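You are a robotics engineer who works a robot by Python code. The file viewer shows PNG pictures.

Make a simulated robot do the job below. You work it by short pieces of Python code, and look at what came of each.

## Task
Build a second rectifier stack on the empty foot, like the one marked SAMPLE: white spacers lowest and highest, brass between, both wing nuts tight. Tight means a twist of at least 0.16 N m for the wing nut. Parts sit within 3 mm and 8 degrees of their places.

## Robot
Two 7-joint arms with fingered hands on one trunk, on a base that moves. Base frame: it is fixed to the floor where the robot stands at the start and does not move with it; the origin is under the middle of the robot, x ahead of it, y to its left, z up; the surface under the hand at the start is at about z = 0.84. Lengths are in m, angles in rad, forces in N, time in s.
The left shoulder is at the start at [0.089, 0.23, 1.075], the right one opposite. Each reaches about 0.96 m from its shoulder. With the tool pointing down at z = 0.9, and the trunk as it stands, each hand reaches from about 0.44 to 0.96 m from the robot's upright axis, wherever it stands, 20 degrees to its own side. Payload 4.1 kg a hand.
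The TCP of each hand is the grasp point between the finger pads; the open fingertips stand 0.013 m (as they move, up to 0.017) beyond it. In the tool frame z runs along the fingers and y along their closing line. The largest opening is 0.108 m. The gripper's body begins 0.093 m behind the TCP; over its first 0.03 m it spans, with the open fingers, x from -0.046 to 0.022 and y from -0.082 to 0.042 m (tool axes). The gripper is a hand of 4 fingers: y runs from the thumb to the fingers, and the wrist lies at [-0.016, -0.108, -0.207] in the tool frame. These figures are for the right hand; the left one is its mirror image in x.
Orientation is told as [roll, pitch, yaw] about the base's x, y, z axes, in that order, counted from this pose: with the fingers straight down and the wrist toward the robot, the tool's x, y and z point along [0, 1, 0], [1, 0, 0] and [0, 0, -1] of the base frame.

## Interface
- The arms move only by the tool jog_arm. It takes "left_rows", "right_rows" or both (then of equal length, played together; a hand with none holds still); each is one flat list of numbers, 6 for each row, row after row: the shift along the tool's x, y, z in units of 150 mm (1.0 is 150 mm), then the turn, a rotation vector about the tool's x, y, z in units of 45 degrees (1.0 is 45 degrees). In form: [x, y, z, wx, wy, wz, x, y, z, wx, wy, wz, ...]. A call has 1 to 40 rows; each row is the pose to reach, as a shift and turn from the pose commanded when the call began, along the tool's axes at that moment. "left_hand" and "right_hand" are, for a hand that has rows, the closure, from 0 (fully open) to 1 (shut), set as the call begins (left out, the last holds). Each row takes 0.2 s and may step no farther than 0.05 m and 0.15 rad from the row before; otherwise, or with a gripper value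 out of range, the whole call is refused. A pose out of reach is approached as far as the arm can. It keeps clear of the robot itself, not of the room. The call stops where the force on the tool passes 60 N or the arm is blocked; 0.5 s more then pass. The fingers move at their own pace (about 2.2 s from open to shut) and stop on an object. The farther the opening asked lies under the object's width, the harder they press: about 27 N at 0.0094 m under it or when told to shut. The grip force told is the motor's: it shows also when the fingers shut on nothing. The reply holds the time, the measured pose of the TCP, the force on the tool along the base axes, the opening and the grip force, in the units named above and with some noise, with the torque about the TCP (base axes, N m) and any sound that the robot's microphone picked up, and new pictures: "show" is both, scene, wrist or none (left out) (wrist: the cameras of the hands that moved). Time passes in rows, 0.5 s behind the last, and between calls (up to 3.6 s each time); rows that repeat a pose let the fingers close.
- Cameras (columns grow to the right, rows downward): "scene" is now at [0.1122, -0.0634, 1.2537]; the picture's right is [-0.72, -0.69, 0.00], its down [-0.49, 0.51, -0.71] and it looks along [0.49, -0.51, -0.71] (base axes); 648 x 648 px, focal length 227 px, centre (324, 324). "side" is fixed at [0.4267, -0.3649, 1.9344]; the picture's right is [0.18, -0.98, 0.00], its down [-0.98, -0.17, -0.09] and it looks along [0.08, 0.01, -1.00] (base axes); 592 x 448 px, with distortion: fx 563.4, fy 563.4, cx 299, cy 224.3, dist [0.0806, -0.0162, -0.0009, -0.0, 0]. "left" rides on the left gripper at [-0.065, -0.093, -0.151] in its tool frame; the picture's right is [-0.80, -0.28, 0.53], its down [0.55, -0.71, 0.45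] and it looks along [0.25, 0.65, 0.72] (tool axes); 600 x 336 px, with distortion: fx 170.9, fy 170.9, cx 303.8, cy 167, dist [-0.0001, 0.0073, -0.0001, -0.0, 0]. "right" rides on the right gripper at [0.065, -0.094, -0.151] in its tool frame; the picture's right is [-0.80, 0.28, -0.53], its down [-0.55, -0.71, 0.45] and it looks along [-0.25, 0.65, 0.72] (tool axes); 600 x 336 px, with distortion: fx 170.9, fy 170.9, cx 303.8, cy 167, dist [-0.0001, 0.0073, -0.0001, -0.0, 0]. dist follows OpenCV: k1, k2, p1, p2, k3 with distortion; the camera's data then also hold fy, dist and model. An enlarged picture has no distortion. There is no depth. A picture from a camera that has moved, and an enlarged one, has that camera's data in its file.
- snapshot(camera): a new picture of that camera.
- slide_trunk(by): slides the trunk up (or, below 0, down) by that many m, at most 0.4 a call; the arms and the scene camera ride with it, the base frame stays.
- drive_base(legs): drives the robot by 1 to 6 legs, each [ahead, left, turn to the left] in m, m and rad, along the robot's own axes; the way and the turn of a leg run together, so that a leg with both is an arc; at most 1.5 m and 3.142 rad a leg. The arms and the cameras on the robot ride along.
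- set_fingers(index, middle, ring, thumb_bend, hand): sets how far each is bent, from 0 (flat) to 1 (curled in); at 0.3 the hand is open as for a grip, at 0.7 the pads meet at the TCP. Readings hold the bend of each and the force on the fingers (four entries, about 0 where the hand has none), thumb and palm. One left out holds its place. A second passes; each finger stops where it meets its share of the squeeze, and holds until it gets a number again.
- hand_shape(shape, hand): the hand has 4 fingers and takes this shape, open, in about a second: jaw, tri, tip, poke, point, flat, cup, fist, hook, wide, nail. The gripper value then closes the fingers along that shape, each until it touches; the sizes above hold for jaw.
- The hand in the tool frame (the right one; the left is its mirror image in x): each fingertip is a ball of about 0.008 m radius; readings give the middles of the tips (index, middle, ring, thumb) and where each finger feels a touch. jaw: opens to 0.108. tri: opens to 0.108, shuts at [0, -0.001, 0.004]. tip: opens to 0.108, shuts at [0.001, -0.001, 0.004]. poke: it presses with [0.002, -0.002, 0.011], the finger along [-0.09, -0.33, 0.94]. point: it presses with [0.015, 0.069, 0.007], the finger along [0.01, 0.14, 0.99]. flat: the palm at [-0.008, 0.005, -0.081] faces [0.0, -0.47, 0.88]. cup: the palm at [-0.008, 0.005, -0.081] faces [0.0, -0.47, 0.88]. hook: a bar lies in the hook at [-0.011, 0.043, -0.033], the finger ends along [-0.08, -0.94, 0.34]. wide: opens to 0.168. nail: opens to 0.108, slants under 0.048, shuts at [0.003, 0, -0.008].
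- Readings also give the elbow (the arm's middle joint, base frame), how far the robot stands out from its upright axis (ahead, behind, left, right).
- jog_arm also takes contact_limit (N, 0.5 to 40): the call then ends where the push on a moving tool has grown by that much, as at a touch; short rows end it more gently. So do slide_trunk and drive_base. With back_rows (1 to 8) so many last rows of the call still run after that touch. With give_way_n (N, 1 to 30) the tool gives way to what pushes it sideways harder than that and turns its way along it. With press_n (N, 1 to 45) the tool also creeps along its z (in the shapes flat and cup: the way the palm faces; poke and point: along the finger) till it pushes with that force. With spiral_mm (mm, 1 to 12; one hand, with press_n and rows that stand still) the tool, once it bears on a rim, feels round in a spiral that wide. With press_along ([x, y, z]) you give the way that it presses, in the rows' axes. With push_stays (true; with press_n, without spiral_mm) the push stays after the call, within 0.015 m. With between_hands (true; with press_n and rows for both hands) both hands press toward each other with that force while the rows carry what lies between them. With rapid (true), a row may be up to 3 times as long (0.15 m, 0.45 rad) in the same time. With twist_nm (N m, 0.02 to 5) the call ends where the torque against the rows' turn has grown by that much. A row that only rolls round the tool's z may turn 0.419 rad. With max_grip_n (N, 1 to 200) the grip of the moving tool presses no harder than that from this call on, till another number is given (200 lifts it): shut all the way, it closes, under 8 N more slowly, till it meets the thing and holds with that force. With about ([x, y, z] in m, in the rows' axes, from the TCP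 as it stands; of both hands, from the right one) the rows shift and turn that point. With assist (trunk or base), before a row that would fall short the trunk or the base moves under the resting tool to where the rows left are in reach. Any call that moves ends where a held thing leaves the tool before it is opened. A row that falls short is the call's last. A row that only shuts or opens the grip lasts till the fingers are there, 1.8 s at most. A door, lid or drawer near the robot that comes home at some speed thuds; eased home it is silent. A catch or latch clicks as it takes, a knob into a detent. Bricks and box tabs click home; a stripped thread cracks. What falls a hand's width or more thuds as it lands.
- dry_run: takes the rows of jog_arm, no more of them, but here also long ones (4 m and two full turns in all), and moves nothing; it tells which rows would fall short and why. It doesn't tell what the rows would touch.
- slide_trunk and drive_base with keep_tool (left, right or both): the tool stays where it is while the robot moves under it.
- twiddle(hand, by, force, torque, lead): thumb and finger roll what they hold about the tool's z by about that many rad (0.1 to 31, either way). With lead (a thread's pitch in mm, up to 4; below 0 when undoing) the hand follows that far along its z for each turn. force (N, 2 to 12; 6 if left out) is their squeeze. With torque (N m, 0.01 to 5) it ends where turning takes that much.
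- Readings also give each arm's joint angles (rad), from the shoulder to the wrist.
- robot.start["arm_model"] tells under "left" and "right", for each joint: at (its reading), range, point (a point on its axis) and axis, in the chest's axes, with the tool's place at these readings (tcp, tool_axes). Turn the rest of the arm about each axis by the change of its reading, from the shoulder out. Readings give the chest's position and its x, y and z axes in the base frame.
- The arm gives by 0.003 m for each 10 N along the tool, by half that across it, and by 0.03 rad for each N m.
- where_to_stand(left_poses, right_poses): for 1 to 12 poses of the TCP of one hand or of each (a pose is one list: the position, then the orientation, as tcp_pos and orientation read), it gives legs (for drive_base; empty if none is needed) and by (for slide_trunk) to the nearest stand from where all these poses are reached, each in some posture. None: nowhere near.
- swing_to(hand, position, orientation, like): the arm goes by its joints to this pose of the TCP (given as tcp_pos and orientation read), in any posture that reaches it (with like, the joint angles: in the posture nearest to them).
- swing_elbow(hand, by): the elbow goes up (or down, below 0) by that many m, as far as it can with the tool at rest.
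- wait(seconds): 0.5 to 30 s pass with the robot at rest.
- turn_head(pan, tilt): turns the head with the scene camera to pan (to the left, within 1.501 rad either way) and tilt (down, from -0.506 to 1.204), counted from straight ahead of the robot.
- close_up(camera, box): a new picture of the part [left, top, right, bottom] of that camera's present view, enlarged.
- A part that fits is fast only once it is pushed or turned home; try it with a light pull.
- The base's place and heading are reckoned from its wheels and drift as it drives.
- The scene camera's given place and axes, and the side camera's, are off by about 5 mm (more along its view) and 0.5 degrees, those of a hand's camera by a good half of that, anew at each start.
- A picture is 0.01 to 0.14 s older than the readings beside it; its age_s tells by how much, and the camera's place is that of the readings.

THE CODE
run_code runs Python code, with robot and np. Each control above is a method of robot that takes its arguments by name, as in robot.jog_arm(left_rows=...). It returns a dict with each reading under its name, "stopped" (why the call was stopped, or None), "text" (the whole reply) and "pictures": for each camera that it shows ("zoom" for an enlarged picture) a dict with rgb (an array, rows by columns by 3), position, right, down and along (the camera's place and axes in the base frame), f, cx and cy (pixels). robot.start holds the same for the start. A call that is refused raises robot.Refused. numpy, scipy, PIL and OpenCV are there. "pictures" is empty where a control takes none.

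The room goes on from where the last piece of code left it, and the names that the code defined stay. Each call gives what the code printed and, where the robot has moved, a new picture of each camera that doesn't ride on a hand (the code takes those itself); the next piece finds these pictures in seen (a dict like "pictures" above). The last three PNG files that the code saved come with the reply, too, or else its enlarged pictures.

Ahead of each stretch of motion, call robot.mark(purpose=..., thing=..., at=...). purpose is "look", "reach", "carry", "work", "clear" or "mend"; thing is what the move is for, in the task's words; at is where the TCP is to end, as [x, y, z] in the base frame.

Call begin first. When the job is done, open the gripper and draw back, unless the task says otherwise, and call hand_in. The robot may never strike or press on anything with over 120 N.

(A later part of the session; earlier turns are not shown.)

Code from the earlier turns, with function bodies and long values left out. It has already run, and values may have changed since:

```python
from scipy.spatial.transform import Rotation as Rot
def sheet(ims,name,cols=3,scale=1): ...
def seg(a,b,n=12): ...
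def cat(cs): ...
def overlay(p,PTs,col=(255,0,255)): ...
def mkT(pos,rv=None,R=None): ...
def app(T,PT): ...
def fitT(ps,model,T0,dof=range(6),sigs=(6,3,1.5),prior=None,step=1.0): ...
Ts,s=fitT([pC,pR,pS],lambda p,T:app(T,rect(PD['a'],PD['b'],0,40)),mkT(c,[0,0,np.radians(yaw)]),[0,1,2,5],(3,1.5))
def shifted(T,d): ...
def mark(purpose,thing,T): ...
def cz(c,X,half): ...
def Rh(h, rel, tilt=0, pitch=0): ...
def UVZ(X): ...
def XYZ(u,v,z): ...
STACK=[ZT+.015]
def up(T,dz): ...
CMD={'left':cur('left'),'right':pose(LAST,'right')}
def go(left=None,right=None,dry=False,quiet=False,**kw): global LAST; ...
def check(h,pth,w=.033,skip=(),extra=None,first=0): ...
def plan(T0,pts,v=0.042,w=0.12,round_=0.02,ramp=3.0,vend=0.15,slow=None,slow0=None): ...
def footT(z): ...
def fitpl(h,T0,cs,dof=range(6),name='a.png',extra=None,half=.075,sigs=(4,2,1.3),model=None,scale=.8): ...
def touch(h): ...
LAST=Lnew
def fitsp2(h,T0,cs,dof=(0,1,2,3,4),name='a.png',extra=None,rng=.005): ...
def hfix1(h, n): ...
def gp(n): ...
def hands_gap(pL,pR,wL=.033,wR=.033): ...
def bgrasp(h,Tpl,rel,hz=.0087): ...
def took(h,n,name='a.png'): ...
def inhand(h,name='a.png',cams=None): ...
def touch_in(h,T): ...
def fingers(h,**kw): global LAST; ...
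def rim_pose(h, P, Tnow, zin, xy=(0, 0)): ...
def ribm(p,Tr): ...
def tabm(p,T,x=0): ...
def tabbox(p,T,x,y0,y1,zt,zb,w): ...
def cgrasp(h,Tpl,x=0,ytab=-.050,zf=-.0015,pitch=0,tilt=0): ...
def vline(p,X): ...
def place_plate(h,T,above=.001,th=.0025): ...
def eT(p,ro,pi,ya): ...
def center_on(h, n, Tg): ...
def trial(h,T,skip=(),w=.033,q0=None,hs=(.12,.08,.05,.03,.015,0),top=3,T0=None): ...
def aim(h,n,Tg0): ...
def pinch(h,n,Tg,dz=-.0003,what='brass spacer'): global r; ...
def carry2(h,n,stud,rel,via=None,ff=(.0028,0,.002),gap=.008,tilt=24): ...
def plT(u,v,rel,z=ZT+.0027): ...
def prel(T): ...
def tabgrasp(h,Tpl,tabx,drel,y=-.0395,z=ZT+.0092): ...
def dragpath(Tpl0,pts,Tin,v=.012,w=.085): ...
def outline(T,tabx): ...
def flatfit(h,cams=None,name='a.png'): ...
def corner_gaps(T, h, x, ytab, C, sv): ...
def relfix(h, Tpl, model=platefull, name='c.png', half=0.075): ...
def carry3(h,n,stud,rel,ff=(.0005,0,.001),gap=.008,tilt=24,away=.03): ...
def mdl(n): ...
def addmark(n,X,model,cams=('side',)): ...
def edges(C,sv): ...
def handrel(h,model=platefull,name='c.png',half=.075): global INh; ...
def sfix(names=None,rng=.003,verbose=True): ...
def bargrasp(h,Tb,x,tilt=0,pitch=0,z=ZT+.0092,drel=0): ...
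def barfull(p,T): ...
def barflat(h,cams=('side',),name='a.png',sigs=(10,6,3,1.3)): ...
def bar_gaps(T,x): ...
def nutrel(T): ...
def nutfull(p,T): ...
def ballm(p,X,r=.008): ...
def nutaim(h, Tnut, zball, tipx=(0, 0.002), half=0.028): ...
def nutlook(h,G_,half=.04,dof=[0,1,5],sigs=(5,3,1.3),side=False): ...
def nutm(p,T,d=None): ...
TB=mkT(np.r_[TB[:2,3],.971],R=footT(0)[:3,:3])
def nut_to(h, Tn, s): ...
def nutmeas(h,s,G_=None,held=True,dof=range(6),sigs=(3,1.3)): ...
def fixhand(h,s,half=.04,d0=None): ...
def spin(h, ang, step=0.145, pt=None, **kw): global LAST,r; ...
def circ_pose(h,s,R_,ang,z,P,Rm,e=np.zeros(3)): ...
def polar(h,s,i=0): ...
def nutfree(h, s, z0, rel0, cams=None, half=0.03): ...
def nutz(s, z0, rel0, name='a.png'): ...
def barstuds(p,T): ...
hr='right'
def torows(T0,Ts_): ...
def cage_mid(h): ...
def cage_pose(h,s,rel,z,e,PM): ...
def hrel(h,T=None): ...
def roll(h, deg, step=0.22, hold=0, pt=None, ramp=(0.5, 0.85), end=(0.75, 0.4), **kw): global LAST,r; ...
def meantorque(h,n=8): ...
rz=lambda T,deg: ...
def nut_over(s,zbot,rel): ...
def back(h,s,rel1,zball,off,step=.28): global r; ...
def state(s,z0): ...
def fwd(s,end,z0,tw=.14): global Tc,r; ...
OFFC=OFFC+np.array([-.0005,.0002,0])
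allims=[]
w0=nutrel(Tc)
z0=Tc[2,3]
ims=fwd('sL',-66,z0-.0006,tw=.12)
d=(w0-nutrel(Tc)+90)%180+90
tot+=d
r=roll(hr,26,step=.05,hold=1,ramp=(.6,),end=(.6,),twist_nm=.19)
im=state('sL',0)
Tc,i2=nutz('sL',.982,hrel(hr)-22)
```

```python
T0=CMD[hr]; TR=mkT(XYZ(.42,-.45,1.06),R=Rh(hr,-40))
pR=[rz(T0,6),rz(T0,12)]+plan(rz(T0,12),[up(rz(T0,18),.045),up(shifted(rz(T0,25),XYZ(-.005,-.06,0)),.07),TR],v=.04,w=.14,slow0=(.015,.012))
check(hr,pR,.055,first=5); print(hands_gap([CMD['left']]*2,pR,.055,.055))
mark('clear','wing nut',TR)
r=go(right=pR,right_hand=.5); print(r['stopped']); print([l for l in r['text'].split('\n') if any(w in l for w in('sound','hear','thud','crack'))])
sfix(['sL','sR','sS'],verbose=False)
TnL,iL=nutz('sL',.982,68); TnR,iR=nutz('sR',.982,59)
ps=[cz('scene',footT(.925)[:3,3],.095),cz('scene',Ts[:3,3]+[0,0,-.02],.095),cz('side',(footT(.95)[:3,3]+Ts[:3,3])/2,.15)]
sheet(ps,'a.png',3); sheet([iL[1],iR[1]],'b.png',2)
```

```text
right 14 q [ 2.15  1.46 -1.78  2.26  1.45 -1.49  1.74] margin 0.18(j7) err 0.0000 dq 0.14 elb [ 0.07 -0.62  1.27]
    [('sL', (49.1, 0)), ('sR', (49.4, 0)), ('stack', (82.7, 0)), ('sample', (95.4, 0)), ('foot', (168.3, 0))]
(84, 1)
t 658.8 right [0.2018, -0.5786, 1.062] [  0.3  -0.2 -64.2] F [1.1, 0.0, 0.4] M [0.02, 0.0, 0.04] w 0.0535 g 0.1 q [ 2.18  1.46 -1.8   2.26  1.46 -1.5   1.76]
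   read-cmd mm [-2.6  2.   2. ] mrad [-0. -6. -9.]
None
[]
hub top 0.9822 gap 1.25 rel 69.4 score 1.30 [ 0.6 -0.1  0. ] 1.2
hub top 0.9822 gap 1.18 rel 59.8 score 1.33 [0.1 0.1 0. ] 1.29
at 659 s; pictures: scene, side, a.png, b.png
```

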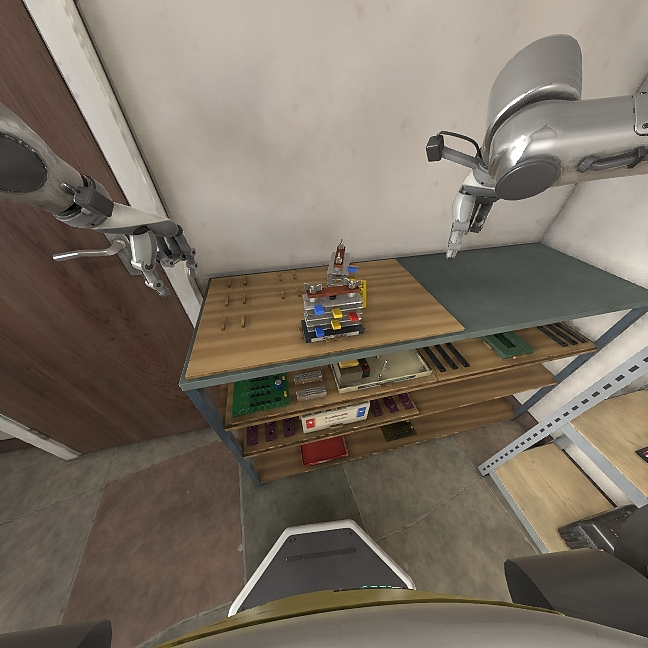

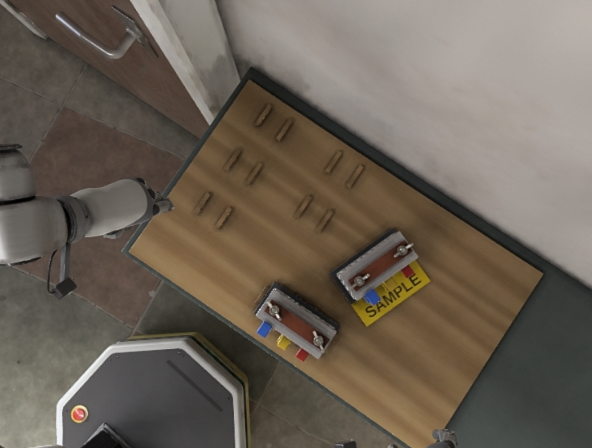

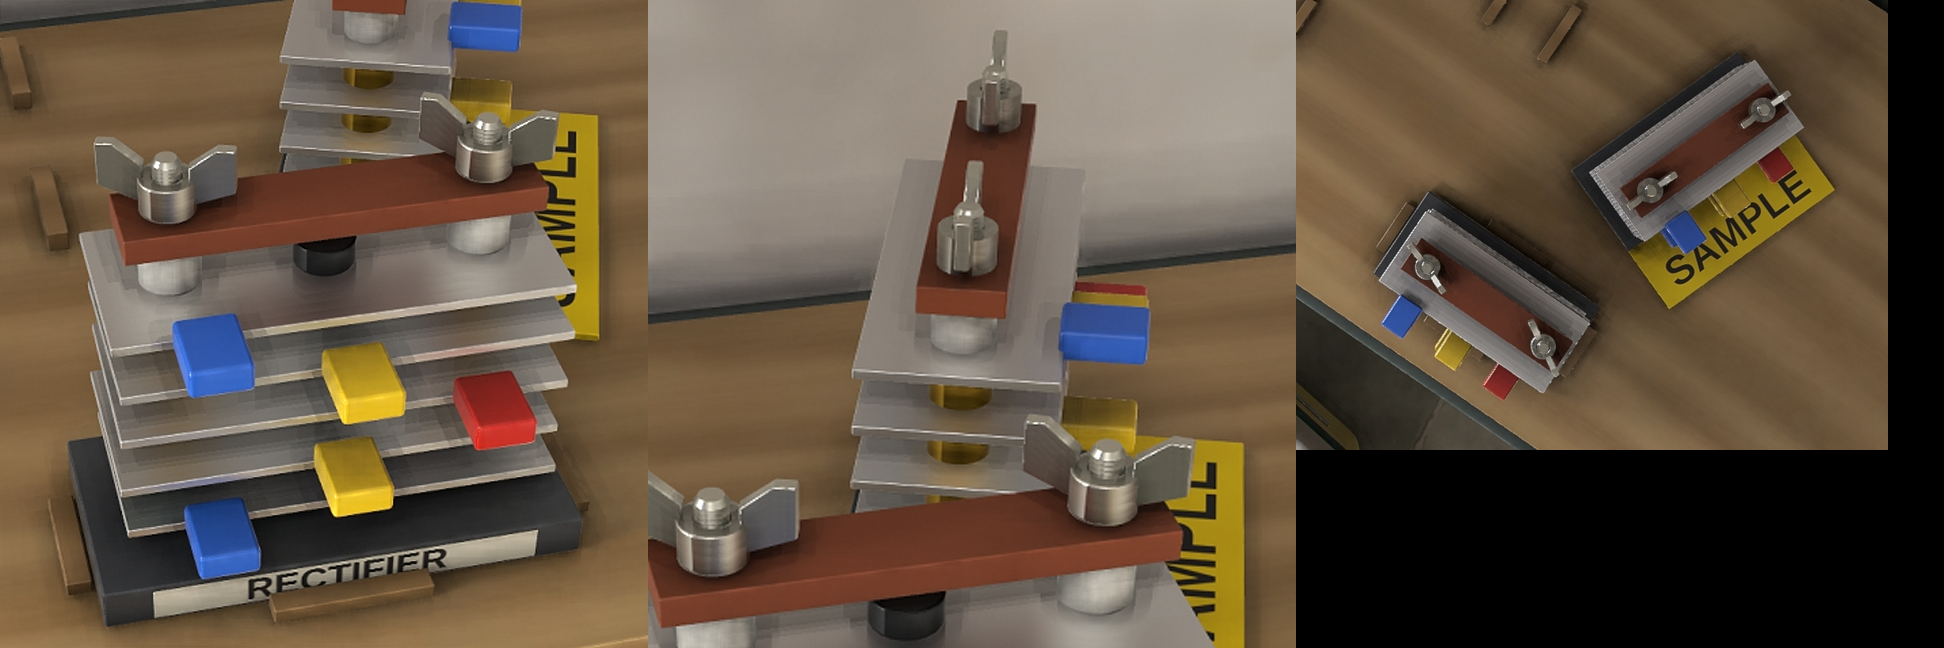

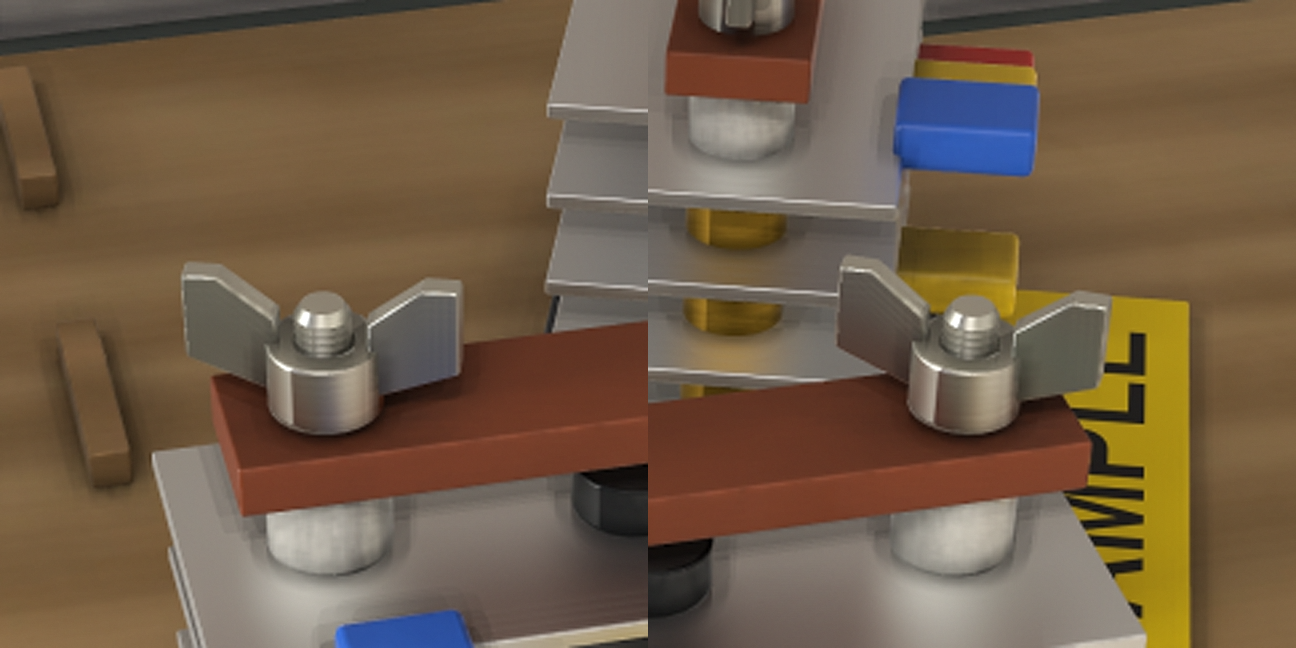

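```python
TBf=fitpl('right',TB,['scene','side'],sigs=(3,1.3),model=barfull,scale=.8,name='b.png')
print('bar rpy vs foot',np.round(np.degrees(Rot.from_matrix(footT(0)[:3,:3].T@TBf[:3,:3]).as_euler('xyz')),2),'offset',np.round(UVZ(TBf[:3,3]-footT(.971)[:3,3])*1e3,1))
p=cz('scene',footT(.915)[:3,3],.085); ms=[]
for z in STACK[1:]:
    F=footT(z); edge=lambda p,T:app(T,cat([seg([-.066,-.028,0],[.066,-.028,0],50),seg([-.066,-.028,-.003],[.066,-.028,-.003],50)]))
    T_,s_=fitT([p],edge,F,[2],(2,1.2)); print('plate front edge',z,'off mm',round((T_[2,3]-z)*1e3,1),round(s_,2)); ms.append(edge(p,T_))
sheet([overlay(p,ms),cz('left',footT(.92)[:3,3],.09)] if False else [overlay(p,ms)],'a.png',1)
print(LAST['left_width'],LAST['right_width'],LAST['left_force'],LAST['right_force'])
```

```text
plate [   0.3289   -0.3734    0.9709   -1.9454    0.09   -113.8249] 1.21 vs guess [-0.  -0.1 -0.1]
bar rpy vs foot [-1.95  0.09 -0.19] offset [[ 0.6 -0.9 -0.1]]
plate front edge 0.8809 off mm 0.1 1.67
plate front edge 0.8974 off mm 0.3 1.45
plate front edge 0.9145 off mm 1.1 0.98
plate front edge 0.9315 off mm 0.4 1.5
plate front edge 0.9489 off mm 0.1 1.64
0.0553 0.0535 [0.1, 1.5, -0.3] [1.1, 0.0, 0.4]
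at 659 s; pictures: b.png, a.png
```

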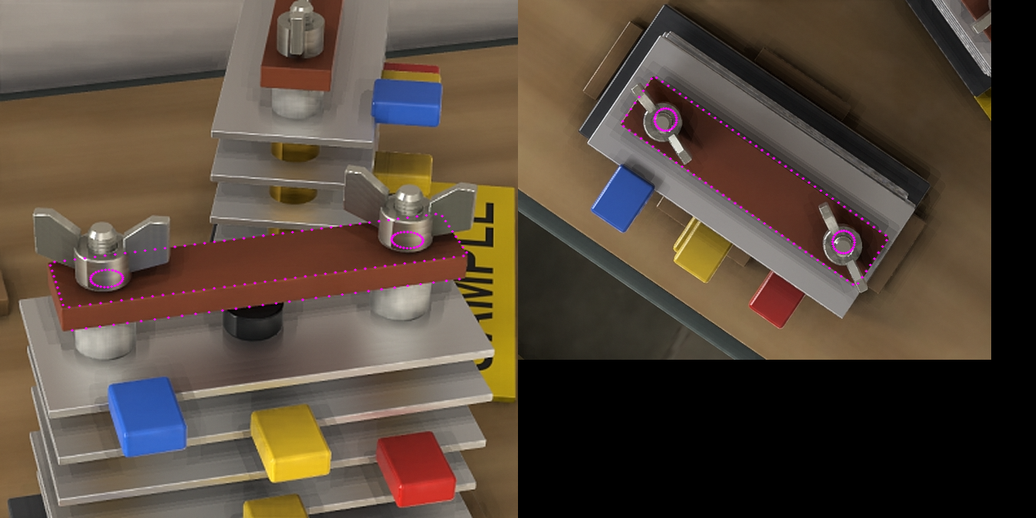

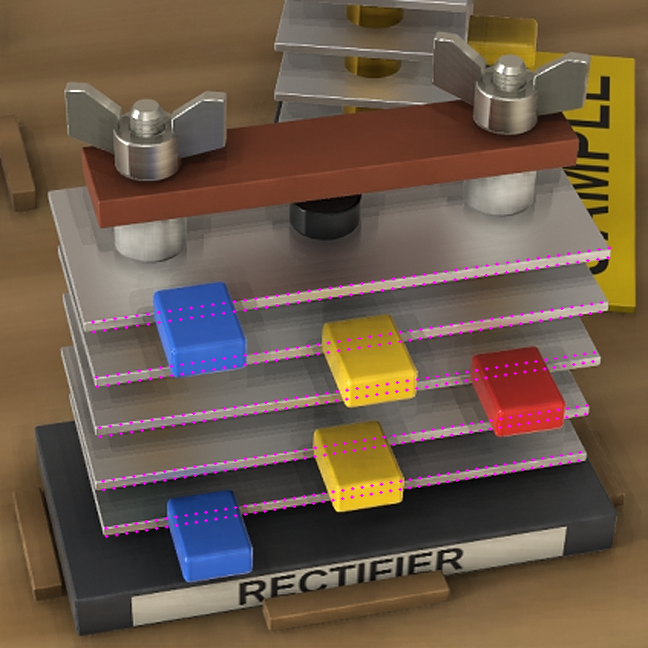

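Request:
hand_in()

```text
Handed in.
```

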